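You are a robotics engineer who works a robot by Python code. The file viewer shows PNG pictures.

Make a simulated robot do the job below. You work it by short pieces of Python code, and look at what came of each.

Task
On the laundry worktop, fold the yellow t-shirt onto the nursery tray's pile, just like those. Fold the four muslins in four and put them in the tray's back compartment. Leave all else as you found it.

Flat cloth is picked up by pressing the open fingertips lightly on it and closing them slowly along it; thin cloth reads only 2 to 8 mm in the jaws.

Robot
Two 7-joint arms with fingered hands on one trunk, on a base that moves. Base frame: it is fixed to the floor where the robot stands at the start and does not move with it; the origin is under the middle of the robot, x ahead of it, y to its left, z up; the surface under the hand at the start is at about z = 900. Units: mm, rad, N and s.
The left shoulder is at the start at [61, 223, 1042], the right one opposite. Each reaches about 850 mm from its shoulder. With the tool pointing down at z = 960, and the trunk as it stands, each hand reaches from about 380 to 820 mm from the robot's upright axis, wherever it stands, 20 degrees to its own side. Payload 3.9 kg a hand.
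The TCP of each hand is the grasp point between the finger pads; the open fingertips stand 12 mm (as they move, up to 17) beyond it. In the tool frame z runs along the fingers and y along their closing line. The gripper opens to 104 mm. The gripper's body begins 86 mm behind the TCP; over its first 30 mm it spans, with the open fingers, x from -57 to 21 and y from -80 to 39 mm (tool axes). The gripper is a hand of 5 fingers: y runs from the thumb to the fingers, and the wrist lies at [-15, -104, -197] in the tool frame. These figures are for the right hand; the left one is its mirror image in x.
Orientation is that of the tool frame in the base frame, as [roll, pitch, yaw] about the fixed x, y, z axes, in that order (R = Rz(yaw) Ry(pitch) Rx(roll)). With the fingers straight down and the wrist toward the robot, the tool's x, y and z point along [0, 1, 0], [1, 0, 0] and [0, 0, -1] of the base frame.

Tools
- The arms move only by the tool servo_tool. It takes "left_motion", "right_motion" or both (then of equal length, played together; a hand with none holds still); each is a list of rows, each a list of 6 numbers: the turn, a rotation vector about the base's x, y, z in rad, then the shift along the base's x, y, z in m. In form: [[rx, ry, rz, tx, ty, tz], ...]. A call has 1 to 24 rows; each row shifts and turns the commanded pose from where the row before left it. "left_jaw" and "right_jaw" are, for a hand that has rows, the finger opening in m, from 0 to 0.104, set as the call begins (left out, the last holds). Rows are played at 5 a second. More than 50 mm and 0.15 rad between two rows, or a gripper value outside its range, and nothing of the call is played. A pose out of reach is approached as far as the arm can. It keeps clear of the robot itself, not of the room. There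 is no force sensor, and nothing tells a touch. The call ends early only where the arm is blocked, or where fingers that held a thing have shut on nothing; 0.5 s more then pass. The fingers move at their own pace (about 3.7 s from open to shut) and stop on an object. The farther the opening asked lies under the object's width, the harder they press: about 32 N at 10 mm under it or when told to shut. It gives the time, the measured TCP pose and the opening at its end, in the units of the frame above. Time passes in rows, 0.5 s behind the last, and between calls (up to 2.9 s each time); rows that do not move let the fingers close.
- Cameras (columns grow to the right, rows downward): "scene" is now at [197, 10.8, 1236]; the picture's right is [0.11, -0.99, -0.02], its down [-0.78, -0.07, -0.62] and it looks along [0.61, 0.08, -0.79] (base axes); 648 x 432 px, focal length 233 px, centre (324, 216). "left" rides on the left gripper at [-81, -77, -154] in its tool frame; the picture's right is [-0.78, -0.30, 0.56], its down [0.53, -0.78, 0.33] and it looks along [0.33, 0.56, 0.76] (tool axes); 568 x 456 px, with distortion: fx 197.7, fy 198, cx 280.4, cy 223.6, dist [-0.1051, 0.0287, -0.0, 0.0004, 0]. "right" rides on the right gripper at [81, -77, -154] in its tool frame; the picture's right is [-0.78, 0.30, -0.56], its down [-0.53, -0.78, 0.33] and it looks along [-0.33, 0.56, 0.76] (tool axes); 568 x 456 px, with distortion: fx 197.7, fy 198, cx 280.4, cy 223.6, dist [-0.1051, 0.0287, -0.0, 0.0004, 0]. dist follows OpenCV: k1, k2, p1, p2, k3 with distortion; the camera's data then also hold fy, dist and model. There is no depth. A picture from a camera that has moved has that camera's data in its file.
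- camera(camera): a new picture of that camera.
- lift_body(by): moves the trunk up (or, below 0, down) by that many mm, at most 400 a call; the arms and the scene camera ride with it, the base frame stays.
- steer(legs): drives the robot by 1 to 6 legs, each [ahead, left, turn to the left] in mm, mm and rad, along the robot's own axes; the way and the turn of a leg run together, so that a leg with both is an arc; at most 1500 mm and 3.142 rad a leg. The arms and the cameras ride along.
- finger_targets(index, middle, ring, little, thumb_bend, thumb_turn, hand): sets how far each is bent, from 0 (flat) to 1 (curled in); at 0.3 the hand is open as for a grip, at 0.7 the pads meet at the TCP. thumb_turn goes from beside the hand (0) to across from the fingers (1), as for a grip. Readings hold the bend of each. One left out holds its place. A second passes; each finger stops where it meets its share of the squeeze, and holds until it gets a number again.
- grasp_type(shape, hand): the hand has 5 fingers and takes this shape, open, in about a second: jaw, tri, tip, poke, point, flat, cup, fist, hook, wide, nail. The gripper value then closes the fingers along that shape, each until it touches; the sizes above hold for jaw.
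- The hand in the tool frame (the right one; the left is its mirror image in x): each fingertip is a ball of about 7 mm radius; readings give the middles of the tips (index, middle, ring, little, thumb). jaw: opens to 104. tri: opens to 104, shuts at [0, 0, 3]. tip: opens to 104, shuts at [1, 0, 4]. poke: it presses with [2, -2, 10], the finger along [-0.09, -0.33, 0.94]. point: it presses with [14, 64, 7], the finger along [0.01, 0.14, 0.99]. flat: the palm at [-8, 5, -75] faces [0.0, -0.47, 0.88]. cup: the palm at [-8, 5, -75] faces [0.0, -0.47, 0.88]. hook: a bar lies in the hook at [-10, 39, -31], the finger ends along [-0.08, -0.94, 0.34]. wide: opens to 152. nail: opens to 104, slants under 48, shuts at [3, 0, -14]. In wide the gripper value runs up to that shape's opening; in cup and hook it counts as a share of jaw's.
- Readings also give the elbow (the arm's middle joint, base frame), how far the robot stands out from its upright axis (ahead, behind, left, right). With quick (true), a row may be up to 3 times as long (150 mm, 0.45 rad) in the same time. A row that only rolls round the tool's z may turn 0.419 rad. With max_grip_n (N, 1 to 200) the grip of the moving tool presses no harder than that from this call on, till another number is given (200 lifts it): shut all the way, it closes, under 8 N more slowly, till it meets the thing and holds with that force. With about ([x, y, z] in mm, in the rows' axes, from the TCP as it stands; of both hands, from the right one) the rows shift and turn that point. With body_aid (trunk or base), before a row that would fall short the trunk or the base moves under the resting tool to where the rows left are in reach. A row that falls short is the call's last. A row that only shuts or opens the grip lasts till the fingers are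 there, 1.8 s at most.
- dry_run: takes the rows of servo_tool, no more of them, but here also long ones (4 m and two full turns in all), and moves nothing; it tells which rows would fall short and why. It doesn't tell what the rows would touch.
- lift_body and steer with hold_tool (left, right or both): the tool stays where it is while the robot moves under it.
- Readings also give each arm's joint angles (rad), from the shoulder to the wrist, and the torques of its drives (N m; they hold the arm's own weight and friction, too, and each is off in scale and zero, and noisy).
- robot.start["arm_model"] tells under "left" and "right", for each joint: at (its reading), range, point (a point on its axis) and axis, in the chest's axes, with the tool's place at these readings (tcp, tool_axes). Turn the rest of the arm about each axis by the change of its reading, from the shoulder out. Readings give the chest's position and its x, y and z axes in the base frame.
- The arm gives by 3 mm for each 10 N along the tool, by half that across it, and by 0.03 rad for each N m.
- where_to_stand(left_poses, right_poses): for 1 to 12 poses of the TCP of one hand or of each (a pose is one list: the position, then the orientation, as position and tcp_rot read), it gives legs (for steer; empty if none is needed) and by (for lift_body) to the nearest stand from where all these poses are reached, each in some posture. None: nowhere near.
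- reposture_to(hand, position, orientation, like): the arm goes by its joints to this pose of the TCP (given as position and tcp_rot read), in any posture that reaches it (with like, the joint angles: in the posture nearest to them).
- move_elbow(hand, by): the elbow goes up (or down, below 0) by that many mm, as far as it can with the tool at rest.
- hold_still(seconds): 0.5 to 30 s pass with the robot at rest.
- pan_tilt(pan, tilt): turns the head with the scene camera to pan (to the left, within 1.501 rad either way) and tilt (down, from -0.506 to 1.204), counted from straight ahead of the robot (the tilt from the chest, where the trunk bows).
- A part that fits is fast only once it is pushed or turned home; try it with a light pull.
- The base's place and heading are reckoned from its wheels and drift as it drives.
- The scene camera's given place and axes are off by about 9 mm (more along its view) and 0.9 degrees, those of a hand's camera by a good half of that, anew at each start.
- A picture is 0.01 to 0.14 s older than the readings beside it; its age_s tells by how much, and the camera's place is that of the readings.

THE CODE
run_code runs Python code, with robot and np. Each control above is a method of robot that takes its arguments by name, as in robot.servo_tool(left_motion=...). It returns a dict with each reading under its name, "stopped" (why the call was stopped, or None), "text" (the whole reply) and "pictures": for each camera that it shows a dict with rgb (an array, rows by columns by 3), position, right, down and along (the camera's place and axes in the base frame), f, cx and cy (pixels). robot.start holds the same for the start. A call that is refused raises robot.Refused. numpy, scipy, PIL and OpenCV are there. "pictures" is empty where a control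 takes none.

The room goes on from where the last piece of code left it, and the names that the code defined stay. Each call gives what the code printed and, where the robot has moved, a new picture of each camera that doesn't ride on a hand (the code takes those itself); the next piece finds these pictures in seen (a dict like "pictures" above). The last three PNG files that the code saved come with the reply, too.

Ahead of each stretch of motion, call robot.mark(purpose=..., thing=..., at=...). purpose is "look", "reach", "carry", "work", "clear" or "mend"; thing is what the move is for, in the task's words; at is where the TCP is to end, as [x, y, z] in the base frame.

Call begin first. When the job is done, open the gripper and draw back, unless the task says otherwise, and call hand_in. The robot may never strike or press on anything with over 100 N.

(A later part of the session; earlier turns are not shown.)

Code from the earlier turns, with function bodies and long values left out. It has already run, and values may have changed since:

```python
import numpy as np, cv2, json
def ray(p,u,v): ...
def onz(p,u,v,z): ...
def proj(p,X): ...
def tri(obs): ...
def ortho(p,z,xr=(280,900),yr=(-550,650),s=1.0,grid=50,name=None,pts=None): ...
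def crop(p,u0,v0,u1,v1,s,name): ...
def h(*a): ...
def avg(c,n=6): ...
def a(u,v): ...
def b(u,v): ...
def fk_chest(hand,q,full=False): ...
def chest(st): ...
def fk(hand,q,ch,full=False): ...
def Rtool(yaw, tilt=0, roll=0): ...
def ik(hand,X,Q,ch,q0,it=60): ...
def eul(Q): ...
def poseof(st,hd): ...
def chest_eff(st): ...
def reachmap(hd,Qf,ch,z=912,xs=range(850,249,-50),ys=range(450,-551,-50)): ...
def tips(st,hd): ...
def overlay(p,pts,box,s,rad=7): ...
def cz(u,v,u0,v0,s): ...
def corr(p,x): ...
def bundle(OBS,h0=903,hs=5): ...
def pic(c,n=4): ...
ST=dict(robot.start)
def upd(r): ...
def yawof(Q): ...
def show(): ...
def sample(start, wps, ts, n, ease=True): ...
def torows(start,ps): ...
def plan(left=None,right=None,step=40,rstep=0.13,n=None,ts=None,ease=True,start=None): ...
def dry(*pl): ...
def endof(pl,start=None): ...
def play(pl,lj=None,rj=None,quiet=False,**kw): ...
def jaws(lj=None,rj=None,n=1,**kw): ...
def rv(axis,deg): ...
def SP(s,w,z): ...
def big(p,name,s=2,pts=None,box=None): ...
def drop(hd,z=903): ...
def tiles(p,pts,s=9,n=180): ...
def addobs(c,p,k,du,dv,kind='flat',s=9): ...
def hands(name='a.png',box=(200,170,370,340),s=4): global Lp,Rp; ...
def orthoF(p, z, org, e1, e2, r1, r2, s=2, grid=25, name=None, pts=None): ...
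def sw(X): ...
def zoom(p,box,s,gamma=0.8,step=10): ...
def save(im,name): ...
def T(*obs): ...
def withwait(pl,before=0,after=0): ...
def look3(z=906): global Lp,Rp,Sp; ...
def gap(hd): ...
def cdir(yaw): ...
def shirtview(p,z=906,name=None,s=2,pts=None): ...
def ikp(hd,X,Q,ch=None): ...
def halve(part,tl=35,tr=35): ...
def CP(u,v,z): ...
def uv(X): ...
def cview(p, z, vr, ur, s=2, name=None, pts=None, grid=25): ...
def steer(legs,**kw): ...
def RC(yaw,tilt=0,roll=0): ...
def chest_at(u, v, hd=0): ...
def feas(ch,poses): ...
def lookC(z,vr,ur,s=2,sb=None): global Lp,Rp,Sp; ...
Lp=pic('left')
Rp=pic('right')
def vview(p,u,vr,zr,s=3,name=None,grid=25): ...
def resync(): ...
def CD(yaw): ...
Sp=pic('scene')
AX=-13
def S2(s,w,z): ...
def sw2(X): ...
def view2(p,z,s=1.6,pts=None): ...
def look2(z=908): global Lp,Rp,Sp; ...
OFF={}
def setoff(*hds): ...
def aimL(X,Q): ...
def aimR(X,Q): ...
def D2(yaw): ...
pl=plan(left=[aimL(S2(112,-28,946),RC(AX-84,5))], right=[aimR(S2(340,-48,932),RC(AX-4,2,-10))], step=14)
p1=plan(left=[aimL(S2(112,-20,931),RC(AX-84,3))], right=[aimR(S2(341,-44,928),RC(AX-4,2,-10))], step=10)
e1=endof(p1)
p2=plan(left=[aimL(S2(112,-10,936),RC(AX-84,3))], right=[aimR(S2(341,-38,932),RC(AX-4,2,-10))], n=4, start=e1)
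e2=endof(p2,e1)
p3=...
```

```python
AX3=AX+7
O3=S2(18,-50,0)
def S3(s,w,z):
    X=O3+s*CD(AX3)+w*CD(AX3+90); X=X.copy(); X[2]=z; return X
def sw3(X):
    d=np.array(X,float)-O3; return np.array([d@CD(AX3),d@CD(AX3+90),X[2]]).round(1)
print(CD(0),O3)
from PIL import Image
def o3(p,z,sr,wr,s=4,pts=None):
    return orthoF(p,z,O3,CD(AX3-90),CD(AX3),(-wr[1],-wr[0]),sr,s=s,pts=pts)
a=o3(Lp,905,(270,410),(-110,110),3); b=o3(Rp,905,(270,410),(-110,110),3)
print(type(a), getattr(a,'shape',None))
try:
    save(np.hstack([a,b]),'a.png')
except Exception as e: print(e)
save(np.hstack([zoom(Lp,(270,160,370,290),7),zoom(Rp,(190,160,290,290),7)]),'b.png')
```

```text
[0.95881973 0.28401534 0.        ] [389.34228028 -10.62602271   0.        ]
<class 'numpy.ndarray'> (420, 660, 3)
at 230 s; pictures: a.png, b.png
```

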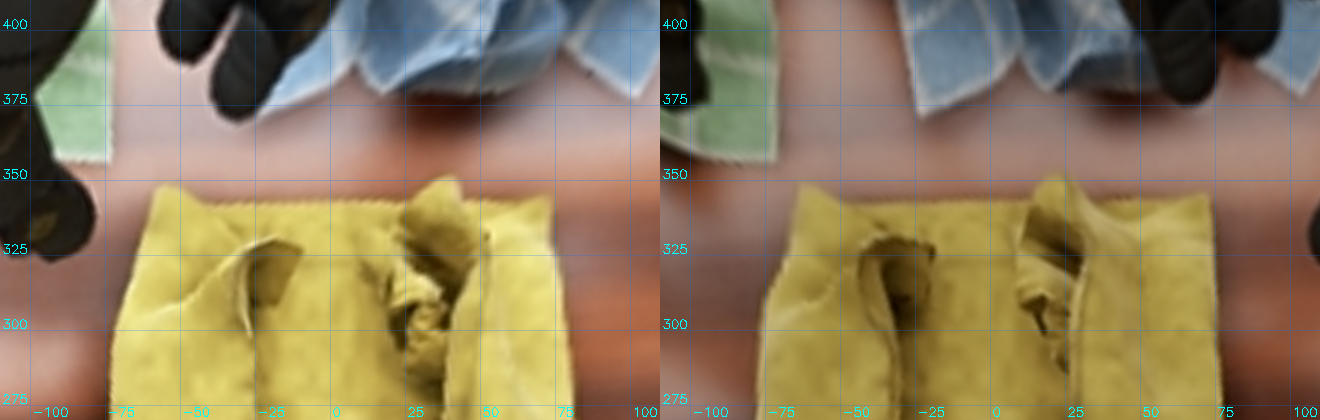

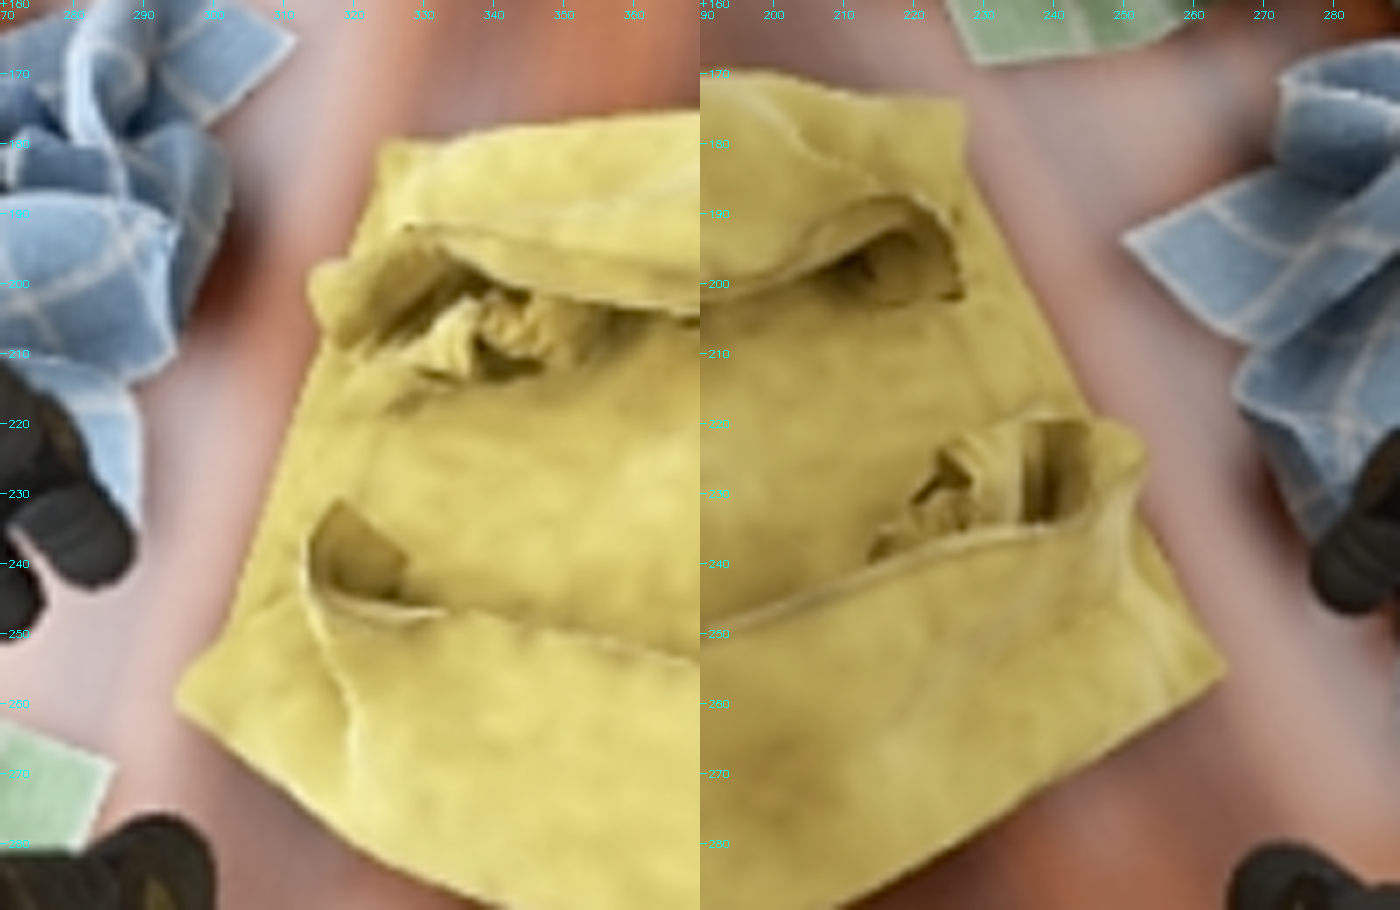

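```python
setoff('left','right'); print(OFF)
TIPS={'index':(6,1,3),'middle':(-11,1,4),'ring':(-28,1,0),'little':(-43,1,-19),'thumb':(0,-1,2)}
def tipsat(hd,X,Q,op):
    out={}
    f=op/104
    T0={'index':[(6,7,4),(6,59,3)],'middle':[(-11,7,4),(-11,59,4)],'ring':[(-27,8,0),(-28,60,0)],'little':[(-42,10,-12),(-43,57,-19)],'thumb':[(0,-8,3),(0,-60,2)]}
    M=Q.as_matrix() if hasattr(Q,'as_matrix') else Q
    for k,(a,b) in T0.items():
        t=np.array(a)*(1-f)+np.array(b)*f
        if hd=='left': t=t*np.array([-1,1,1])
        out[k]=np.array(X)+M@t
    cam=np.array([81 if hd=='right' else -81,-77,-154.])
    out['cam']=np.array(X)+M@cam
    return out
QL=RC(AX3-28,2,-10); QR=RC(AX3+26,2,10)
XL=S3(330,46,913.7); XR=S3(330,-56,913.7)
for hd,X,Q in [('left',XL,QL),('right',XR,QR)]:
    print(hd,{k:list(sw3(v)) for k,v in tipsat(hd,X,Q,35).items()})
pa=plan(left=[aimL(S3(330,46,945),QL),aimL(XL,QL)],right=[aimR(S3(330,-56,945),QR),aimR(XR,QR)],step=25)
ea=endof(pa)
dl=-10*CD(AX3-28); dr=-10*CD(AX3+26)
pb=plan(left=[aimL(XL+dl,QL)],right=[aimR(XR+dr,QR)],n=6,start=ea,ease=False)
eb=endof(pb,ea)
arc=[(308,945,2),(272,985,4),(222,1008,8),(170,1012,12),(120,995,16),(85,968,20),(66,945,22)]
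wl=sw3(XL+dl)[1]; wr=sw3(XR+dr)[1]; print(wl,wr)
pc=plan(left=[aimL(S3(s,wl+(322-s)*0.012,z),RC(AX3-28,t,-10)) for s,z,t in arc],right=[aimR(S3(s,wr+(322-s)*0.012,z),RC(AX3+26,t,10)) for s,z,t in arc],step=28,start=eb)
print(dry(pa,pb),len(pc['left']) if isinstance(pc,dict) else pc)
pcq=plan(left=[aimL(XL,QL)]+[aimL(S3(s,wl,z),RC(AX3-28,t,-10)) for s,z,t in arc],right=[aimR(XR,QR)]+[aimR(S3(s,wr,z),RC(AX3+26,t,10)) for s,z,t in arc],step=45)
print(dry(pcq))
```

```text
), array([[ 0.2961374 ,  0.94475764,  0.14048362],
       [ 0.93922785, -0.26129556, -0.22265597],
       [-0.17364818,  0.19788289, -0.96472207]])), (array([ 521.41487793,   72.6883539 , 1012.09891695]), array([[ 0.2961374 ,  0.93872589,  0.17634153],
       [ 0.93922785, -0.25263141, -0.23244015],
       [-0.17364818,  0.2344591 , -0.95649111]])), (array([495.22051025,  68.15792321, 999.98593476]), array([[ 0.2961374 ,  0.93135247,  0.2118613 ],
       [ 0.93922785, -0.24362257, -0.24186586],
       [-0.17364818,  0.27061156, -0.94689793]])), (array([471.92127431,  64.12821825, 983.74620679]), array([[ 0.2961374 ,  0.9208266 ,  0.25373413],
       [ 0.93922785, -0.23244337, -0.25262845],
       [-0.17364818,  0.31312689, -0.93370116]])), (array([453.91748018,  61.01438315, 966.02324333]), array([[ 0.2961374 ,  0.91098747,  0.28706179],
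       [ 0.93922785, -0.22310003, -0.26091651],
       [-0.17364818,  0.34688357, -0.92169306]])), (array([444.39548475,  59.36751231, 953.94437861]), array([[ 0.2961374 ,  0.90566974,  0.30342207],
       [ 0.93922785, -0.21836475, -0.26489221],
       [-0.17364818,  0.36342695, -0.91529622]])), (array([441.43774945,  58.85595903, 949.7       ]), array([[ 0.2961374 ,  0.9038318 ,  0.30885389],
       [ 0.93922785, -0.21677051, -0.26619842],
       [-0.17364818,  0.36891548, -0.91309785]]))], 'right': [(array([711.73302426,  -7.51318317, 922.44532112]), array([[-0.58578609,  0.80697194, -0.07517277],
       [ 0.79164447,  0.58958888,  0.16026226],
       [ 0.17364818,  0.03436929, -0.98420783]])), (array([706.262832  ,  -8.46138452, 936.99139853]), array([[-0.58578609,  0.80697194, -0.07517277],
       [ 0.79164447,  0.58958888,  0.16026226],
       [ 0.17364818,  0.03436929, -0.98420783]])), (array([694.0388261 , -10.57788864, 958.69056653]), array([[-0.58578609,  0.80753334, -0.0688808 ],
       [ 0.79164447,  0.58832185,  0.16485276],
       [ 0.17364818,  0.04203935, -0.98391006]])), (array([674.72106184, -13.91844479, 980.75263278]), array([[-0.58578609,  0.8086768 , -0.05381897],
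       [ 0.79164447,  0.58514734,  0.17578858],
       [ 0.17364818,  0.06036901, -0.98295569]])), (array([652.10850169, -17.82912068, 997.11369474]), array([[-0.58578609,  0.8098774 , -0.03087477],
       [ 0.79164447,  0.57992935,  0.19230441],
       [ 0.17364818,  0.08820741, -0.98084951]])), (array([ 625.67468129,  -22.40096576, 1009.45171811]), array([[-0.58578609,  0.81046459, -0.00134298],
       [ 0.79164447,  0.57253678,  0.21330885],
       [ 0.17364818,  0.1238902 , -0.97698389]])), (array([ 598.10059954,  -27.17002404, 1013.80466284]), array([[-0.58578609,  0.80993886,  0.0292181 ],
       [ 0.79164447,  0.5640864 ,  0.23474576],
       [ 0.17364818,  0.16064115, -0.97161758]])), (array([ 569.53778212,  -32.11008849, 1015.64632109]), array([[-0.58578609,  0.80821638,  0.06034018],
       [ 0.79164447,  0.55464281,  0.25626235],
       [ 0.17364818,  0.19788289, -0.96472207]])), (array([ 541.88476471,  -36.89279905, 1011.09891695]), array([[-0.58578609,  0.80533403,  0.09105908],
       [ 0.79164447,  0.54448695,  0.27718766],
       [ 0.17364818,  0.2344591 , -0.95649111]])), (array([515.69039702, -41.42322974, 998.98593476]), array([[-0.58578609,  0.80129531,  0.12157497],
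       [ 0.79164447,  0.53356837,  0.29766396],
       [ 0.17364818,  0.27061156, -0.94689793]])), (array([492.39116108, -45.4529347 , 982.74620679]), array([[-0.58578609,  0.7949825 ,  0.15766255],
       [ 0.79164447,  0.51957134,  0.32147264],
       [ 0.17364818,  0.31312689, -0.93370116]])), (array([474.38736696, -48.5667698 , 965.02324333]), array([[-0.58578609,  0.78872131,  0.18647615],
       [ 0.79164447,  0.50753373,  0.34015959],
       [ 0.17364818,  0.34688357, -0.92169306]])), (array([464.86537153, -50.21364064, 952.94437861]), array([[-0.58578609,  0.78523496,  0.20065074],
       [ 0.79164447,  0.50132516,  0.34924507],
       [ 0.17364818,  0.36342695, -0.91529622]])), (array([461.90763622, -50.72519392, 948.7       ]), array([[-0.58578609,  0.78401618,  0.20536136],
       [ 0.79164447,  0.49921939,  0.35224854],
       [ 0.17364818,  0.36891548, -0.91309785]]))]}, {'left': [[0.0, 0.0, 0.0, -0.0015047183397717844, -0.00025720877957502355, 0.005045321115839215], [0.0, 0.0, 0.0, -0.005545087413628835, -0.0009517943473376534, 0.014546077413318358], [-0.0023081744727198516, -0.007320594160625653, 0.001353460546467445, -0.012305821306955636, -0.0021204342399435633, 0.021699167997132236], [-0.0055193811739791335, -0.017505240643653604, 0.0032364384703961486, -0.019298802847617934, -0.0033396446952395136, 0.02206206625831885], [-0.008395372420669277, -0.02662671953329828, 0.004922853743759426, -0.022603165222624396, -0.003910224278353767, 0.016361061950644056], [-0.01079339850360821, -0.03423228659387846, 0.006329001212686751, -0.026433820399324872, -0.004571845085090913, 0.012338023378051389], [-0.011169079075908644, -0.03542379314433573, 0.0065492916797607135, -0.027574081741054215, -0.004769058281373291, 0.004352944724280747], [-0.011389853031888728, -0.0361239986756191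, 0.006678748461575867, -0.028562817422434137, -0.004940064450632406, 0.0018416582513234516], [-0.011274412417120249, -0.03575786782183788, 0.006611056734023992, -0.02765301741613496, -0.004782710552316488, -0.004547404139055857], [-0.011248157035909288, -0.03567459639125508, 0.006595661180949171, -0.02619436768774443, -0.004530430689214242, -0.012112982188013462], [-0.01338747355519612, -0.04245964154443497, 0.007850107298208325, -0.023299235938952164, -0.004029704965257053, -0.016239727967620753], [-0.010774542537753336, -0.03417248311057966, 0.006317944506986262, -0.018003794123113266, -0.0031138350957717266, -0.017722963467494652], [-0.005333707569936205, -0.016916359206135257, 0.0031275637295294775, -0.009521995430068955, -0.001646870840067102, -0.012078864719375816], [-0.0017779025233120658, -0.005638786402044981, 0.0010425212431765325, -0.002957735304100993, -0.0005115532832098566, -0.004244378607347812]], 'right': [[4.13405777231382e-18, 2.927211606603124e-17, -1.7267379691416156e-16, -0.001473330175121987, -0.0002557026296786109, 0.005045321115839215], [-4.13405777231382e-18, -2.927211606603124e-17, 1.7267379691416156e-16, -0.005470192263212766, -0.0009482013479773705, 0.014546077413318358], [0.004565774170085478, -0.006170289660046911, -0.001353460546467685, -0.012224005897764187, -0.0021165041219579576, 0.021699167997132236], [0.010917826315493111, -0.01475459545635265, -0.003236438470396253, -0.01931776426308295, -0.003340556153149853, 0.02206206625831885], [0.016606792510521298, -0.022442792021028876, -0.0049228537437592135, -0.022612560150748435, -0.003910675883961569, 0.016361061950644056], [0.021350301148224834, -0.028853276028611183, -0.006329001212686944, -0.026433820399324872, -0.004571845085090913, 0.012338023378051389], [0.02209343069648279, -0.02985755797442754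, -0.006549291679760486, -0.027574081741054215, -0.004769058281373294, 0.004352944724280747], [0.022530141195431064, -0.030447738341592756, -0.0066787484615758565, -0.028562817422434137, -0.004940064450632395, 0.0018416582513234516], [0.022301789403433497, -0.03013913860614206, -0.006611056734024069, -0.02765301741613496, -0.0047827105523164945, -0.004547404139055857], [0.022249853926815263, -0.03006895183771483, -0.006595661180948908, -0.026194367687744375, -0.004530430689214242, -0.012112982188013462], [0.026481612063316604, -0.035787844735342446, -0.007850107298208722, -0.023299235938952223, -0.004029704965257053, -0.016239727967620753], [0.021313002372560525, -0.028802869626270513, -0.006317944506986344, -0.01800379412311321, -0.0031138350957717266, -0.017722963467494652], [0.01055054743106521, -0.014258246530953082, -0.0031275637295294085, -0.009521995430068955, -0.0016468708400670948, -0.012078864719375816], [0.0035168491436884633, -0.004752748843650962, -0.001042521243176739, -0.002957735304100993, -0.0005115532832098637, -0.004244378607347812]]})
DRY 13 rows: every row is in reach
True
at 230 s; pictures: scene
```

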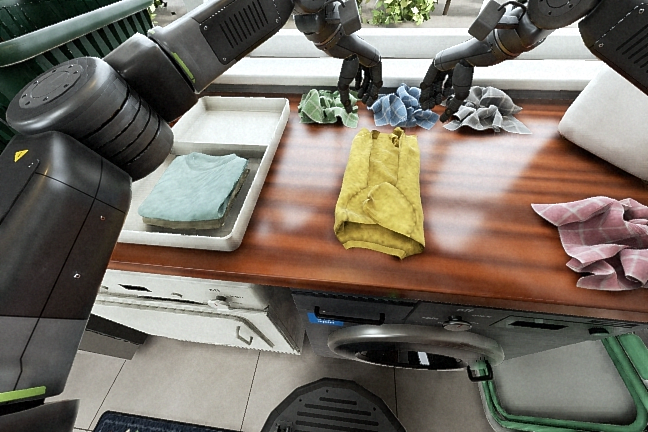

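```python
for hd,X,Q in [('left',XL,QL),('right',XR,QR)]:
    print(hd,{k:[float(x) for x in sw3(v)] for k,v in tipsat(hd,X,Q,35).items()})
print(OFF, wl, wr)
print(dry(pa,pb))
```

```text
left {'index': [348.7, 28.8, 912.0], 'middle': [356.6, 43.5, 908.7], 'ring': [365.2, 57.9, 909.8], 'little': [373.2, 73.3, 921.4], 'thumb': [307.3, 57.4, 910.2], 'cam': [232.2, 37.4, 1076.7]}
right {'index': [349.3, -39.5, 912.0], 'middle': [356.6, -54.5, 908.7], 'ring': [364.8, -69.2, 909.8], 'little': [372.2, -84.8, 921.4], 'thumb': [306.9, -66.6, 910.2], 'cam': [232.5, -44.0, 1076.7]}
{'left': array([-3.00018605,  4.58285416,  4.7       ]), 'right': array([-2.77666616,  4.24132145,  3.7       ])} 50.7 -60.4
DRY 11 rows: every row is in reach
True
at 230 s; pictures: scene
```

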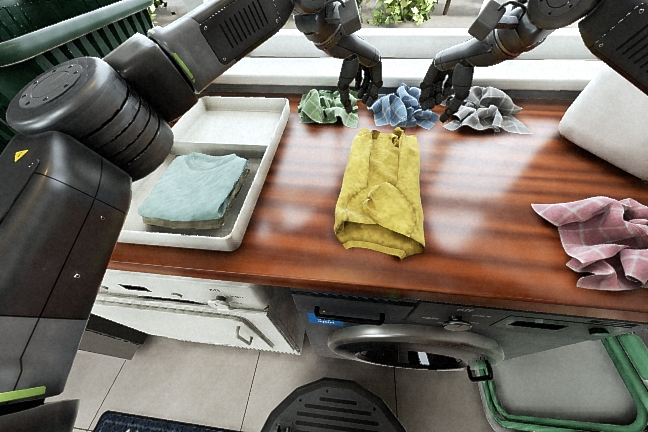

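```python
robot.mark(purpose="reach", thing="yellow t-shirt", at=list(XR))
play(pa,lj=35,rj=35)
hands('c.png')
play(withwait(pb,after=2),lj=0,rj=0,max_grip_n=14)
print(gap('left'),gap('right'))
robot.mark(purpose="work", thing="yellow t-shirt", at=list(S3(66,wr,945)))
p=plan(left=[aimL(S3(308,wl,945),QL)],right=[aimR(S3(308,wr,945),QR)],step=14)
play(p)
print(gap('left'),gap('right'))
hands('a.png',box=(200,150,400,350),s=3)
```

```text
left pos [703.7  93.6 915.3] err [ 1.3 -5.7 -3.1] rot err [ 0.   0.4 -0.3] yaw -17 w 36.0 tipz [906.4 902.8 903.9 912.3 905.7] q [ 1.84  0.16 -1.48  0.84  1.65 -1.01  0.12]
right pos [723.9  -5.3 914.1] err [ 2.7 -4.  -3.3] rot err [-0.5 -0.1  0. ] yaw 36 w 35.2 tipz [904.4 902.2 904.  913.  903.2] q [ 1.76  0.53 -1.34  1.22  1.39 -1.09  0.4 ]
clock 231.9 stopped None
left pos [694.5  95.8 915.9] err [ 1.6 -6.5 -2.5] rot err [-0.3  0.6 -0.2] yaw -17 w 0.0 tipz [905.6 902.  903.7 912.6 904.4] q [ 1.86  0.2  -1.53  0.91  1.68 -0.99  0.16]
right pos [715.8 -11.2 915. ] err [ 2.6 -3.9 -2.4] rot err [-0.3  0.1  0.1] yaw 36 w 0.0 tipz [904.9 901.1 903.  912.3 903.7] q [ 1.77  0.57 -1.37  1.27  1.41 -1.08  0.42]
clock 234.1 stopped None
[14.6 12.5] [11.2 10.1]
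left pos [682.3  94.9 945. ] err [ 2.4 -5.  -4.7] rot err [-0.2  0.5  0.1] yaw -17 w 0.0 tipz [934.7 932.1 932.9 941.8 933.2] q [ 1.91  0.23 -1.51  0.99  1.67 -1.03  0.22]
right pos [703.3 -13.5 944.8] err [ 2.9 -3.9 -3.9] rot err [-0.3  0.1  0.1] yaw 36 w 0.0 tipz [934.2 931.  932.8 942.1 933.5] q [ 1.82  0.59 -1.34  1.32  1.42 -1.14  0.46]
clock 235.4 stopped None
[12.6  9.7] [12.9 11.3]
at 235 s; pictures: scene, c.png, a.png
```

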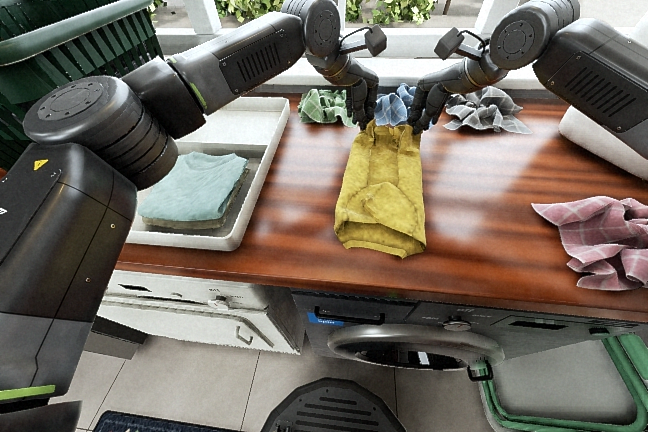

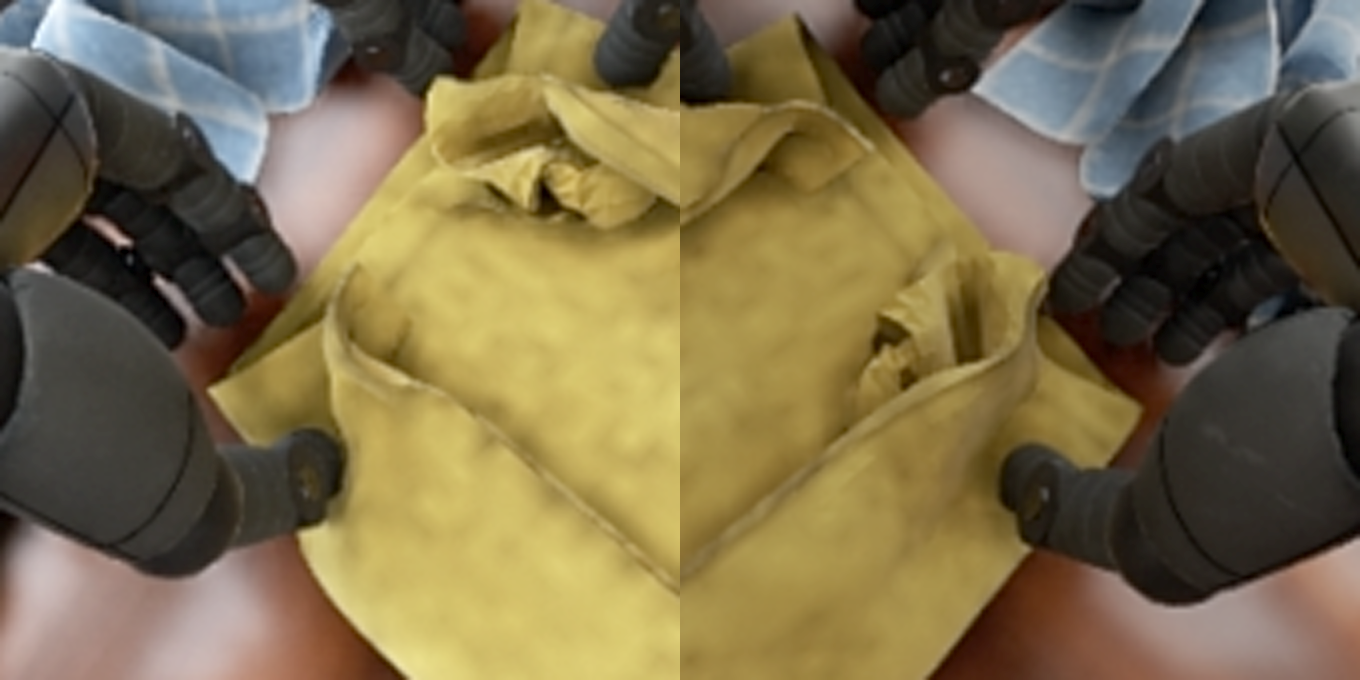

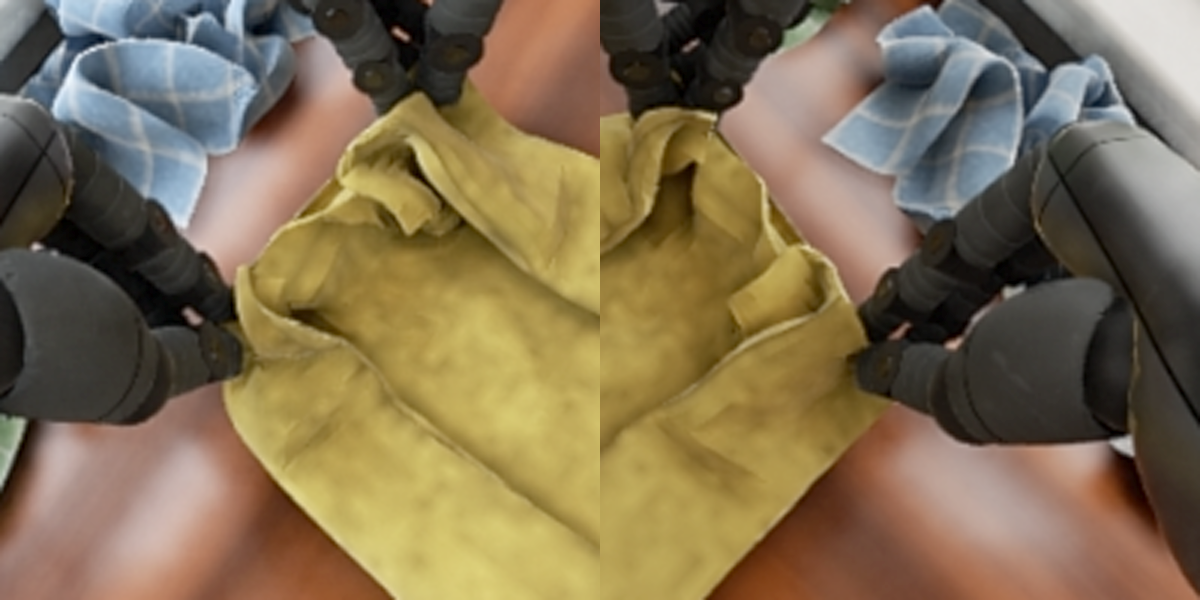

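```python
arc=[(272,985,4),(222,1008,8),(170,1012,12),(120,995,16),(88,968,20)]
pc=plan(left=[aimL(S3(s,wl+(322-s)*0.012,z),RC(AX3-28,t,-10)) for s,z,t in arc],right=[aimR(S3(s,wr+(322-s)*0.012,z),RC(AX3+26,t,10)) for s,z,t in arc],step=26)
def look3(z=908,sr=(-30,260),wr_=(-120,120),s=2):
    global Sp,Lp,Rp
    Sp=pic('scene');Lp=pic('left');Rp=pic('right')
    pts=[]
    save(np.hstack([o3(p,z,sr,wr_,s) for p in (Lp,Sp,Rp)]),'a.png')
    save(np.hstack([np.array(Image.fromarray(p['rgb'].astype(np.uint8)).resize((781,627),Image.BICUBIC)) for p in (Lp,Rp)]),'b.png')
if dry(pc):
    play(pc); print(gap('left'),gap('right'))
    look3(906)
```

```text
DRY 12 rows: every row is in reach
left pos [465.5  58.2 968. ] err [ 2.4 -4.4 -4.7] rot err [-0.1  0.2  0.1] yaw -14 w 0.0 tipz [960.1 956.2 956.  965.  954.4] q [ 2.    0.78 -1.55  2.26  1.   -0.96  1.26]
right pos [486.8 -50.8 967.4] err [ 3.2 -3.8 -4.3] rot err [-0.6  0.1  0.2] yaw 33 w 0.0 tipz [957.9 954.7 955.4 964.6 953.9] q [ 1.82  0.99 -1.3   2.43  0.96 -1.23  1.3 ]
clock 238.2 stopped None
[14.   9.7] [12.2  9.8]
at 238 s; pictures: scene, a.png, b.png
```

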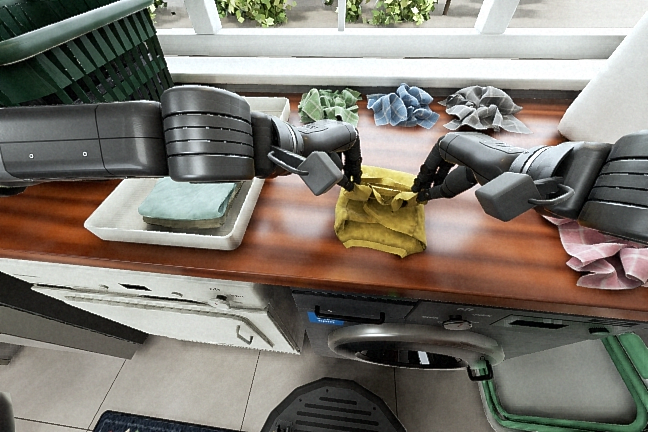

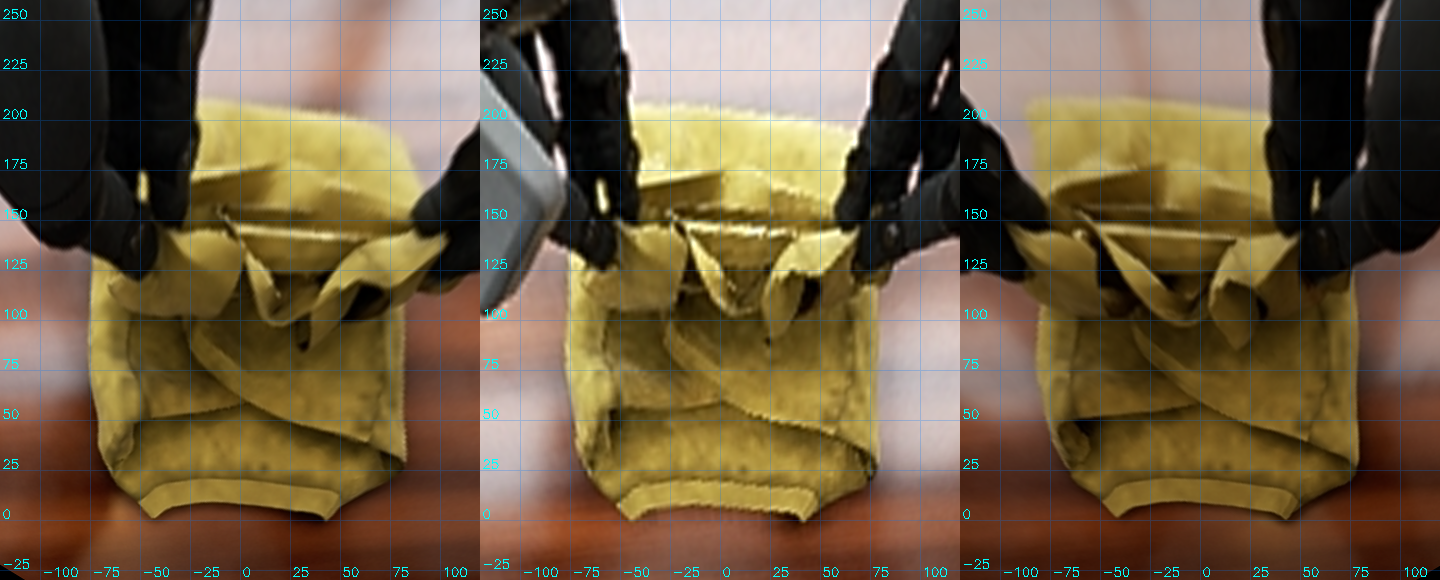

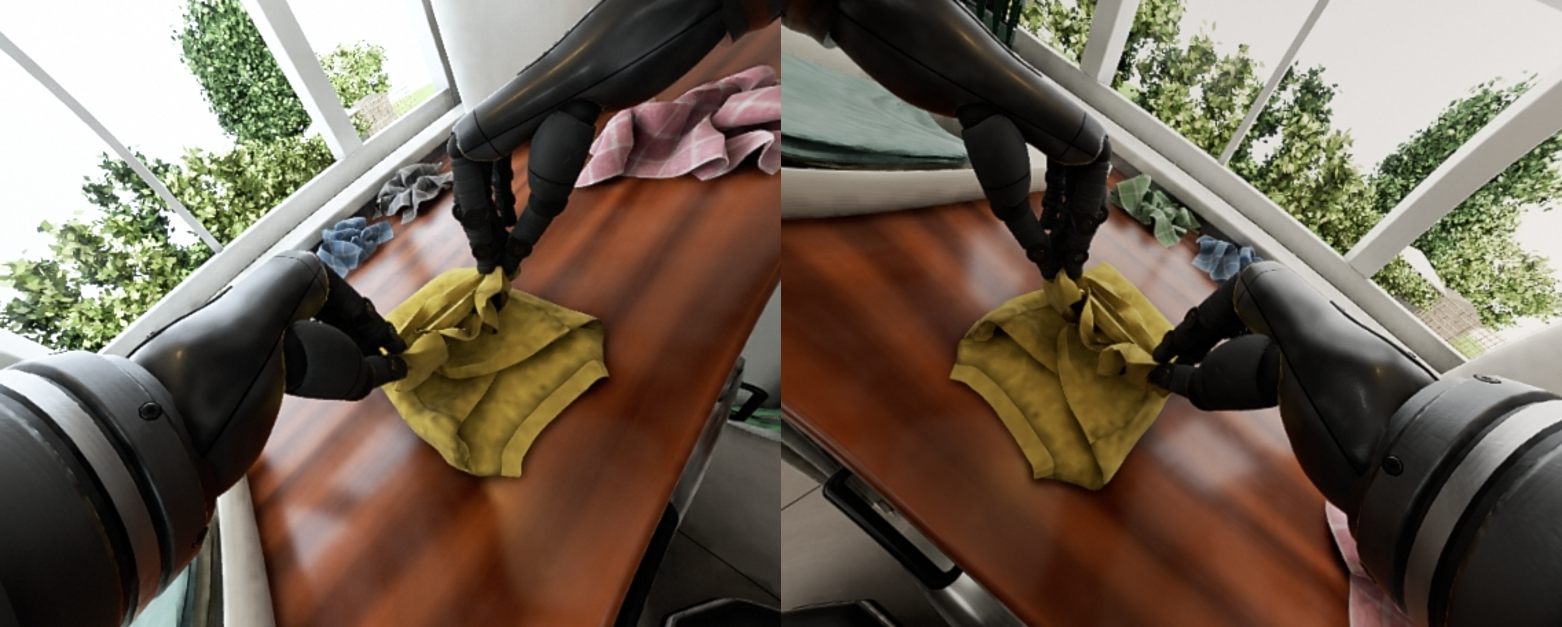

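```python
arc=[(62,950,22),(44,938,24)]
pc=plan(left=[aimL(S3(s,56,z),RC(AX3-28,t,-10)) for s,z,t in arc],right=[aimR(S3(s,-58,z),RC(AX3+26,t,10)) for s,z,t in arc],step=16)
if dry(pc):
    play(pc); print(gap('left'),gap('right'))
    look3(910)
```

```text
DRY 5 rows: right hand would fall short: row 4, 5 (row 4: joint 4 at its end (1 is at the shoulder); short by 11.0 mm and 0.017 rad; the last pose is in reach with the trunk moved by 50.0 mm; with body_aid the robot looks for a place from which the rows are in reach)
at 238 s; pictures: scene
```

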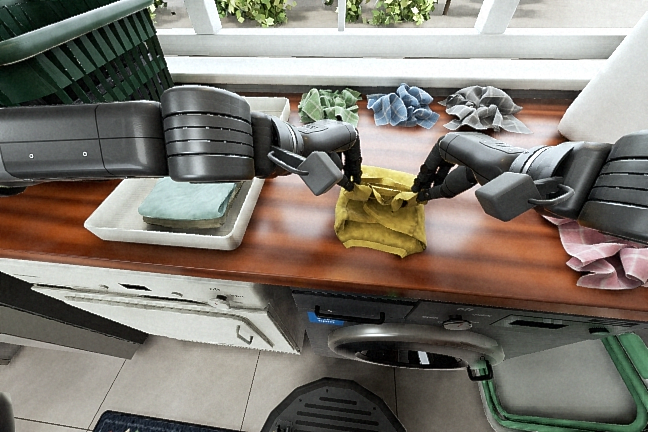

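```python
arc=[(62,950,18),(44,938,15)]
pc=plan(left=[aimL(S3(s,56,z),RC(AX3-28,t,-10)) for s,z,t in arc],right=[aimR(S3(s,-58,z),RC(AX3+26,t,10)) for s,z,t in arc],step=16)
if dry(pc):
    play(pc); print(gap('left'),gap('right'))
    look3(910)
```

```text
DRY 5 rows: every row is in reach
left pos [421.5  52.6 937.6] err [ 2.1 -4.4 -5.1] rot err [-0.1  0.1 -0. ] yaw -15 w 0.0 tipz [929.  925.5 925.6 934.7 924.4] q [ 1.99  0.8  -1.59  2.38  1.   -1.01  1.32]
right pos [443.9 -60.1 937. ] err [ 3.5 -4.7 -4.7] rot err [-0.3  0.1 -0.1] yaw 34 w 0.0 tipz [927.  924.  925.  934.3 924.1] q [ 1.8   0.99 -1.34  2.54  0.96 -1.29  1.38]
clock 239.7 stopped None
[14.   9.7] [12.2  9.8]
at 240 s; pictures: scene, a.png, b.png
```

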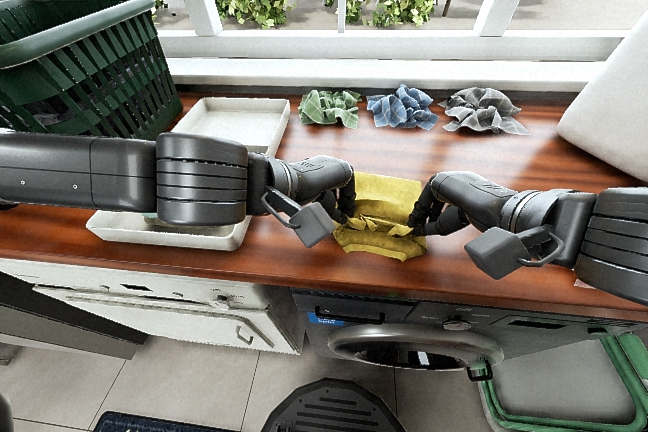

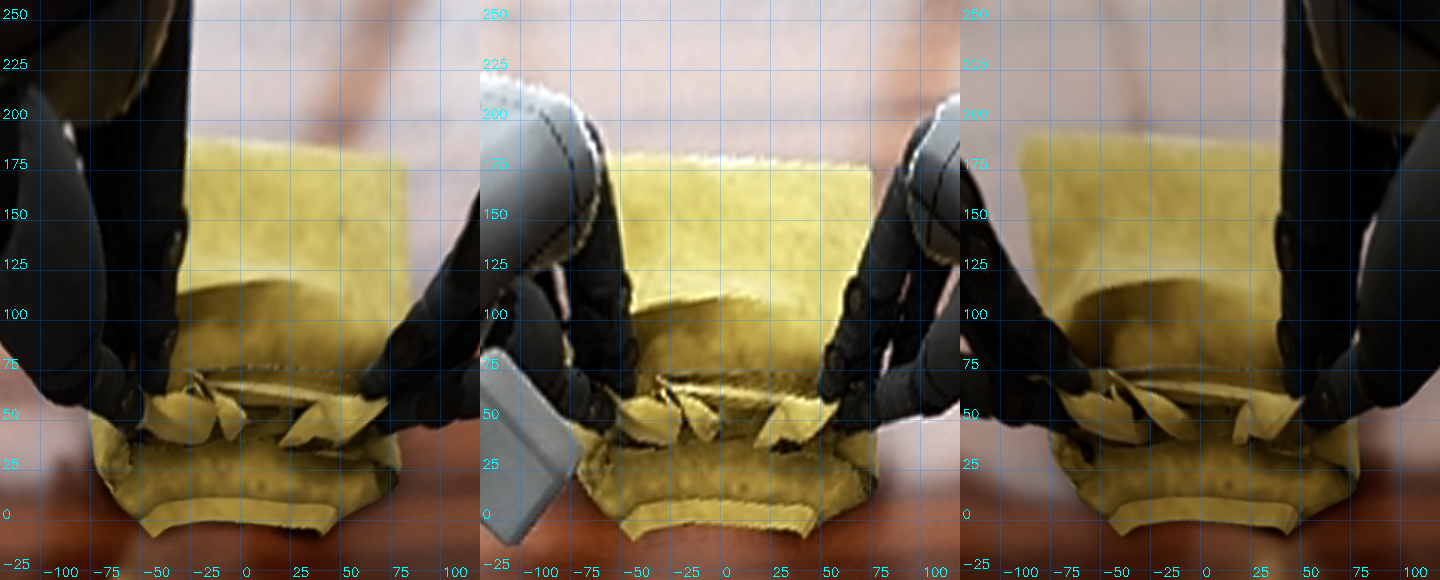

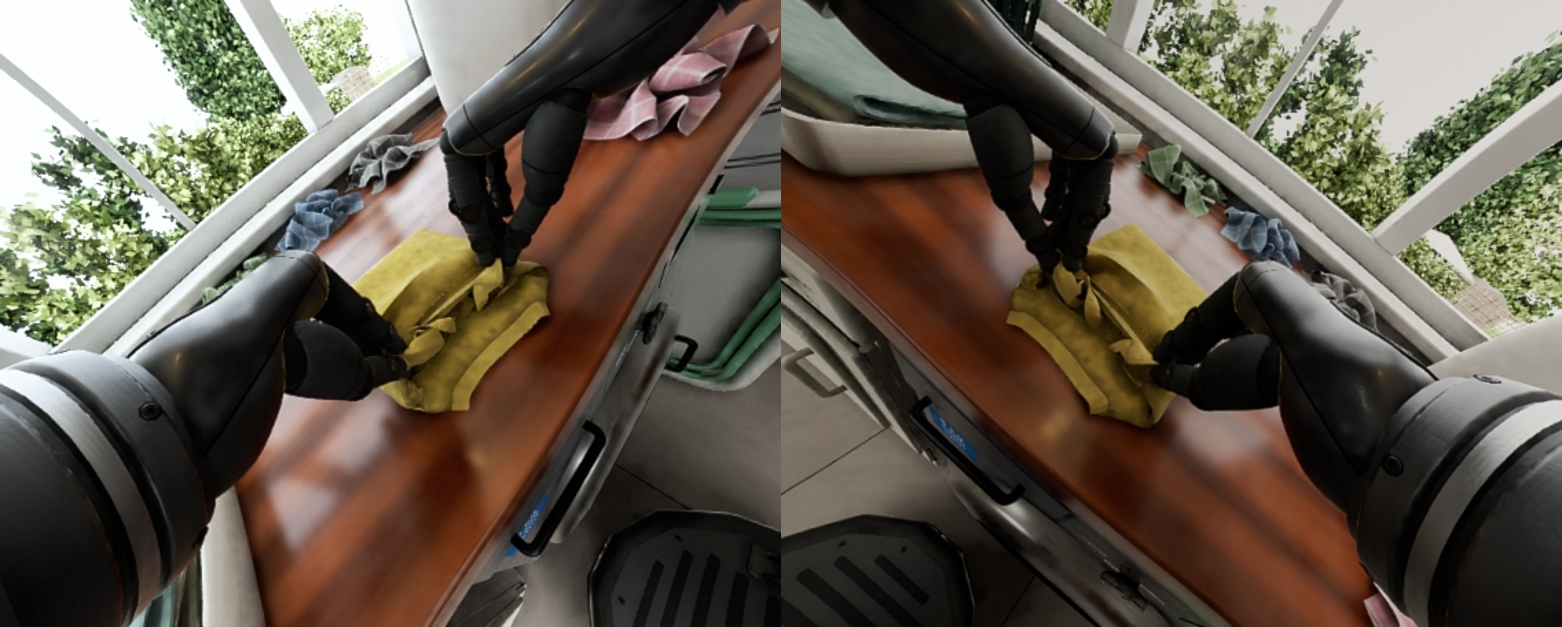

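```python
p1=plan(left=[aimL(S3(27,56,932),RC(AX3-28,10,-10))],right=[aimR(S3(32,-59,932),RC(AX3+28,10,10))],step=8)
e1=endof(p1)
p2=plan(left=[aimL(S3(18,60,938),RC(AX3-30,9,-9))],right=[aimR(S3(23,-63,938),RC(AX3+30,9,9))],n=4,start=e1)
e2=endof(p2,e1)
p3=plan(left=[aimL(S3(14,66,970),RC(AX3-40,9,-4))],right=[aimR(S3(17,-70,970),RC(AX3+40,9,4))],step=16,start=e2)
if dry(p1,p2,p3):
    play(p1,quiet=True)
    robot.mark(purpose="clear", thing="yellow t-shirt", at=list(S3(17,-70,970)))
    play(withwait(p2,before=2),lj=26,rj=26,quiet=True)
    play(p3,lj=44,rj=44)
    look3(910)
```

```text
DRY 10 rows: every row is in reach
left pos [389.9  57.1 969.9] err [ 1.8 -4.3 -4.8] rot err [-0.1  0.1  0.5] yaw -28 w 44.4 tipz [964.3 962.3 965.  976.  954.5] q [ 2.12  0.82 -1.52  2.34  1.4  -1.01  0.92]
right pos [419.2 -76.  969.1] err [ 3.2 -3.9 -4.6] rot err [-0.3 -0.   0.1] yaw 50 w 41.2 tipz [962.6 962.3 964.5 975.6 954.3] q [ 1.92  1.02 -1.25  2.48  1.37 -1.25  0.99]
clock 244.2 stopped None
at 244 s; pictures: scene, a.png, b.png
```

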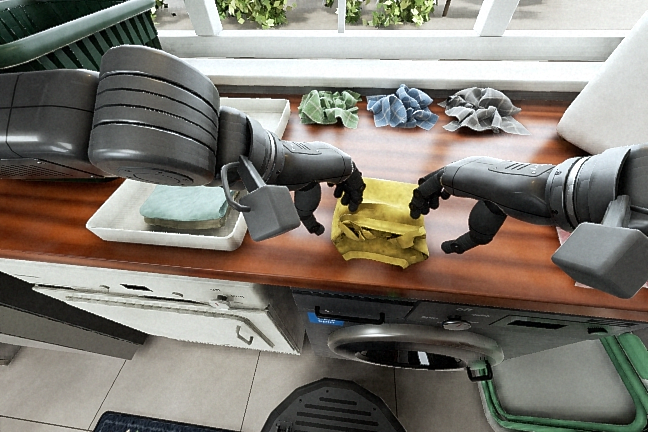

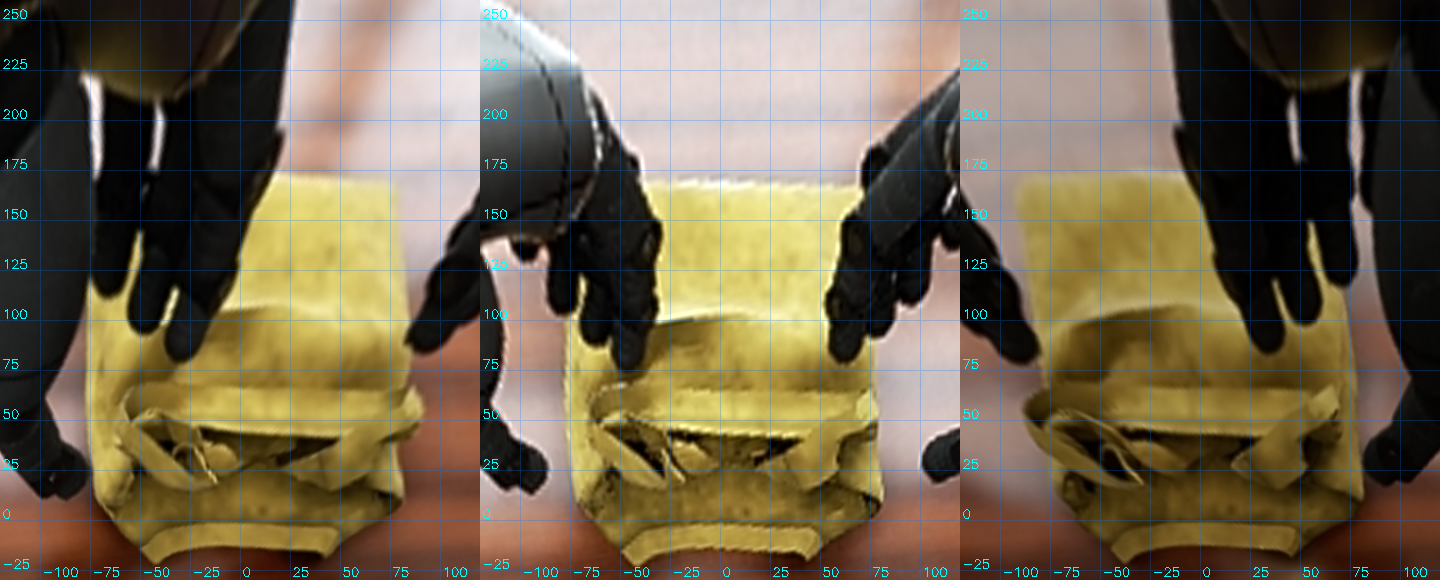

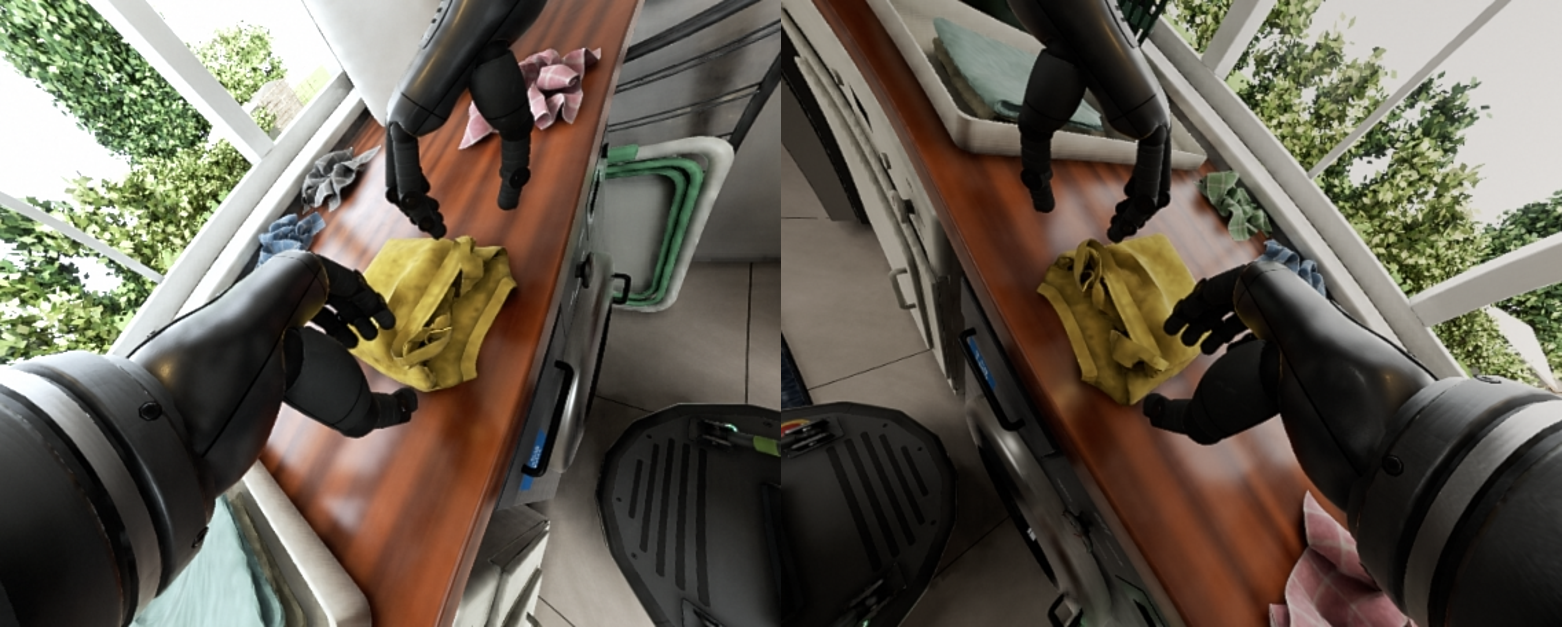

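```python
save(np.hstack([zoom(Lp,(255,160,385,295),5.5),zoom(Rp,(175,160,305,305),5.5)[:zoom(Lp,(255,160,385,295),5.5).shape[0]]]),'a.png')
save(zoom(Sp,(320,170,440,280),8),'b.png')
```

```text
at 244 s; pictures: a.png, b.png
```

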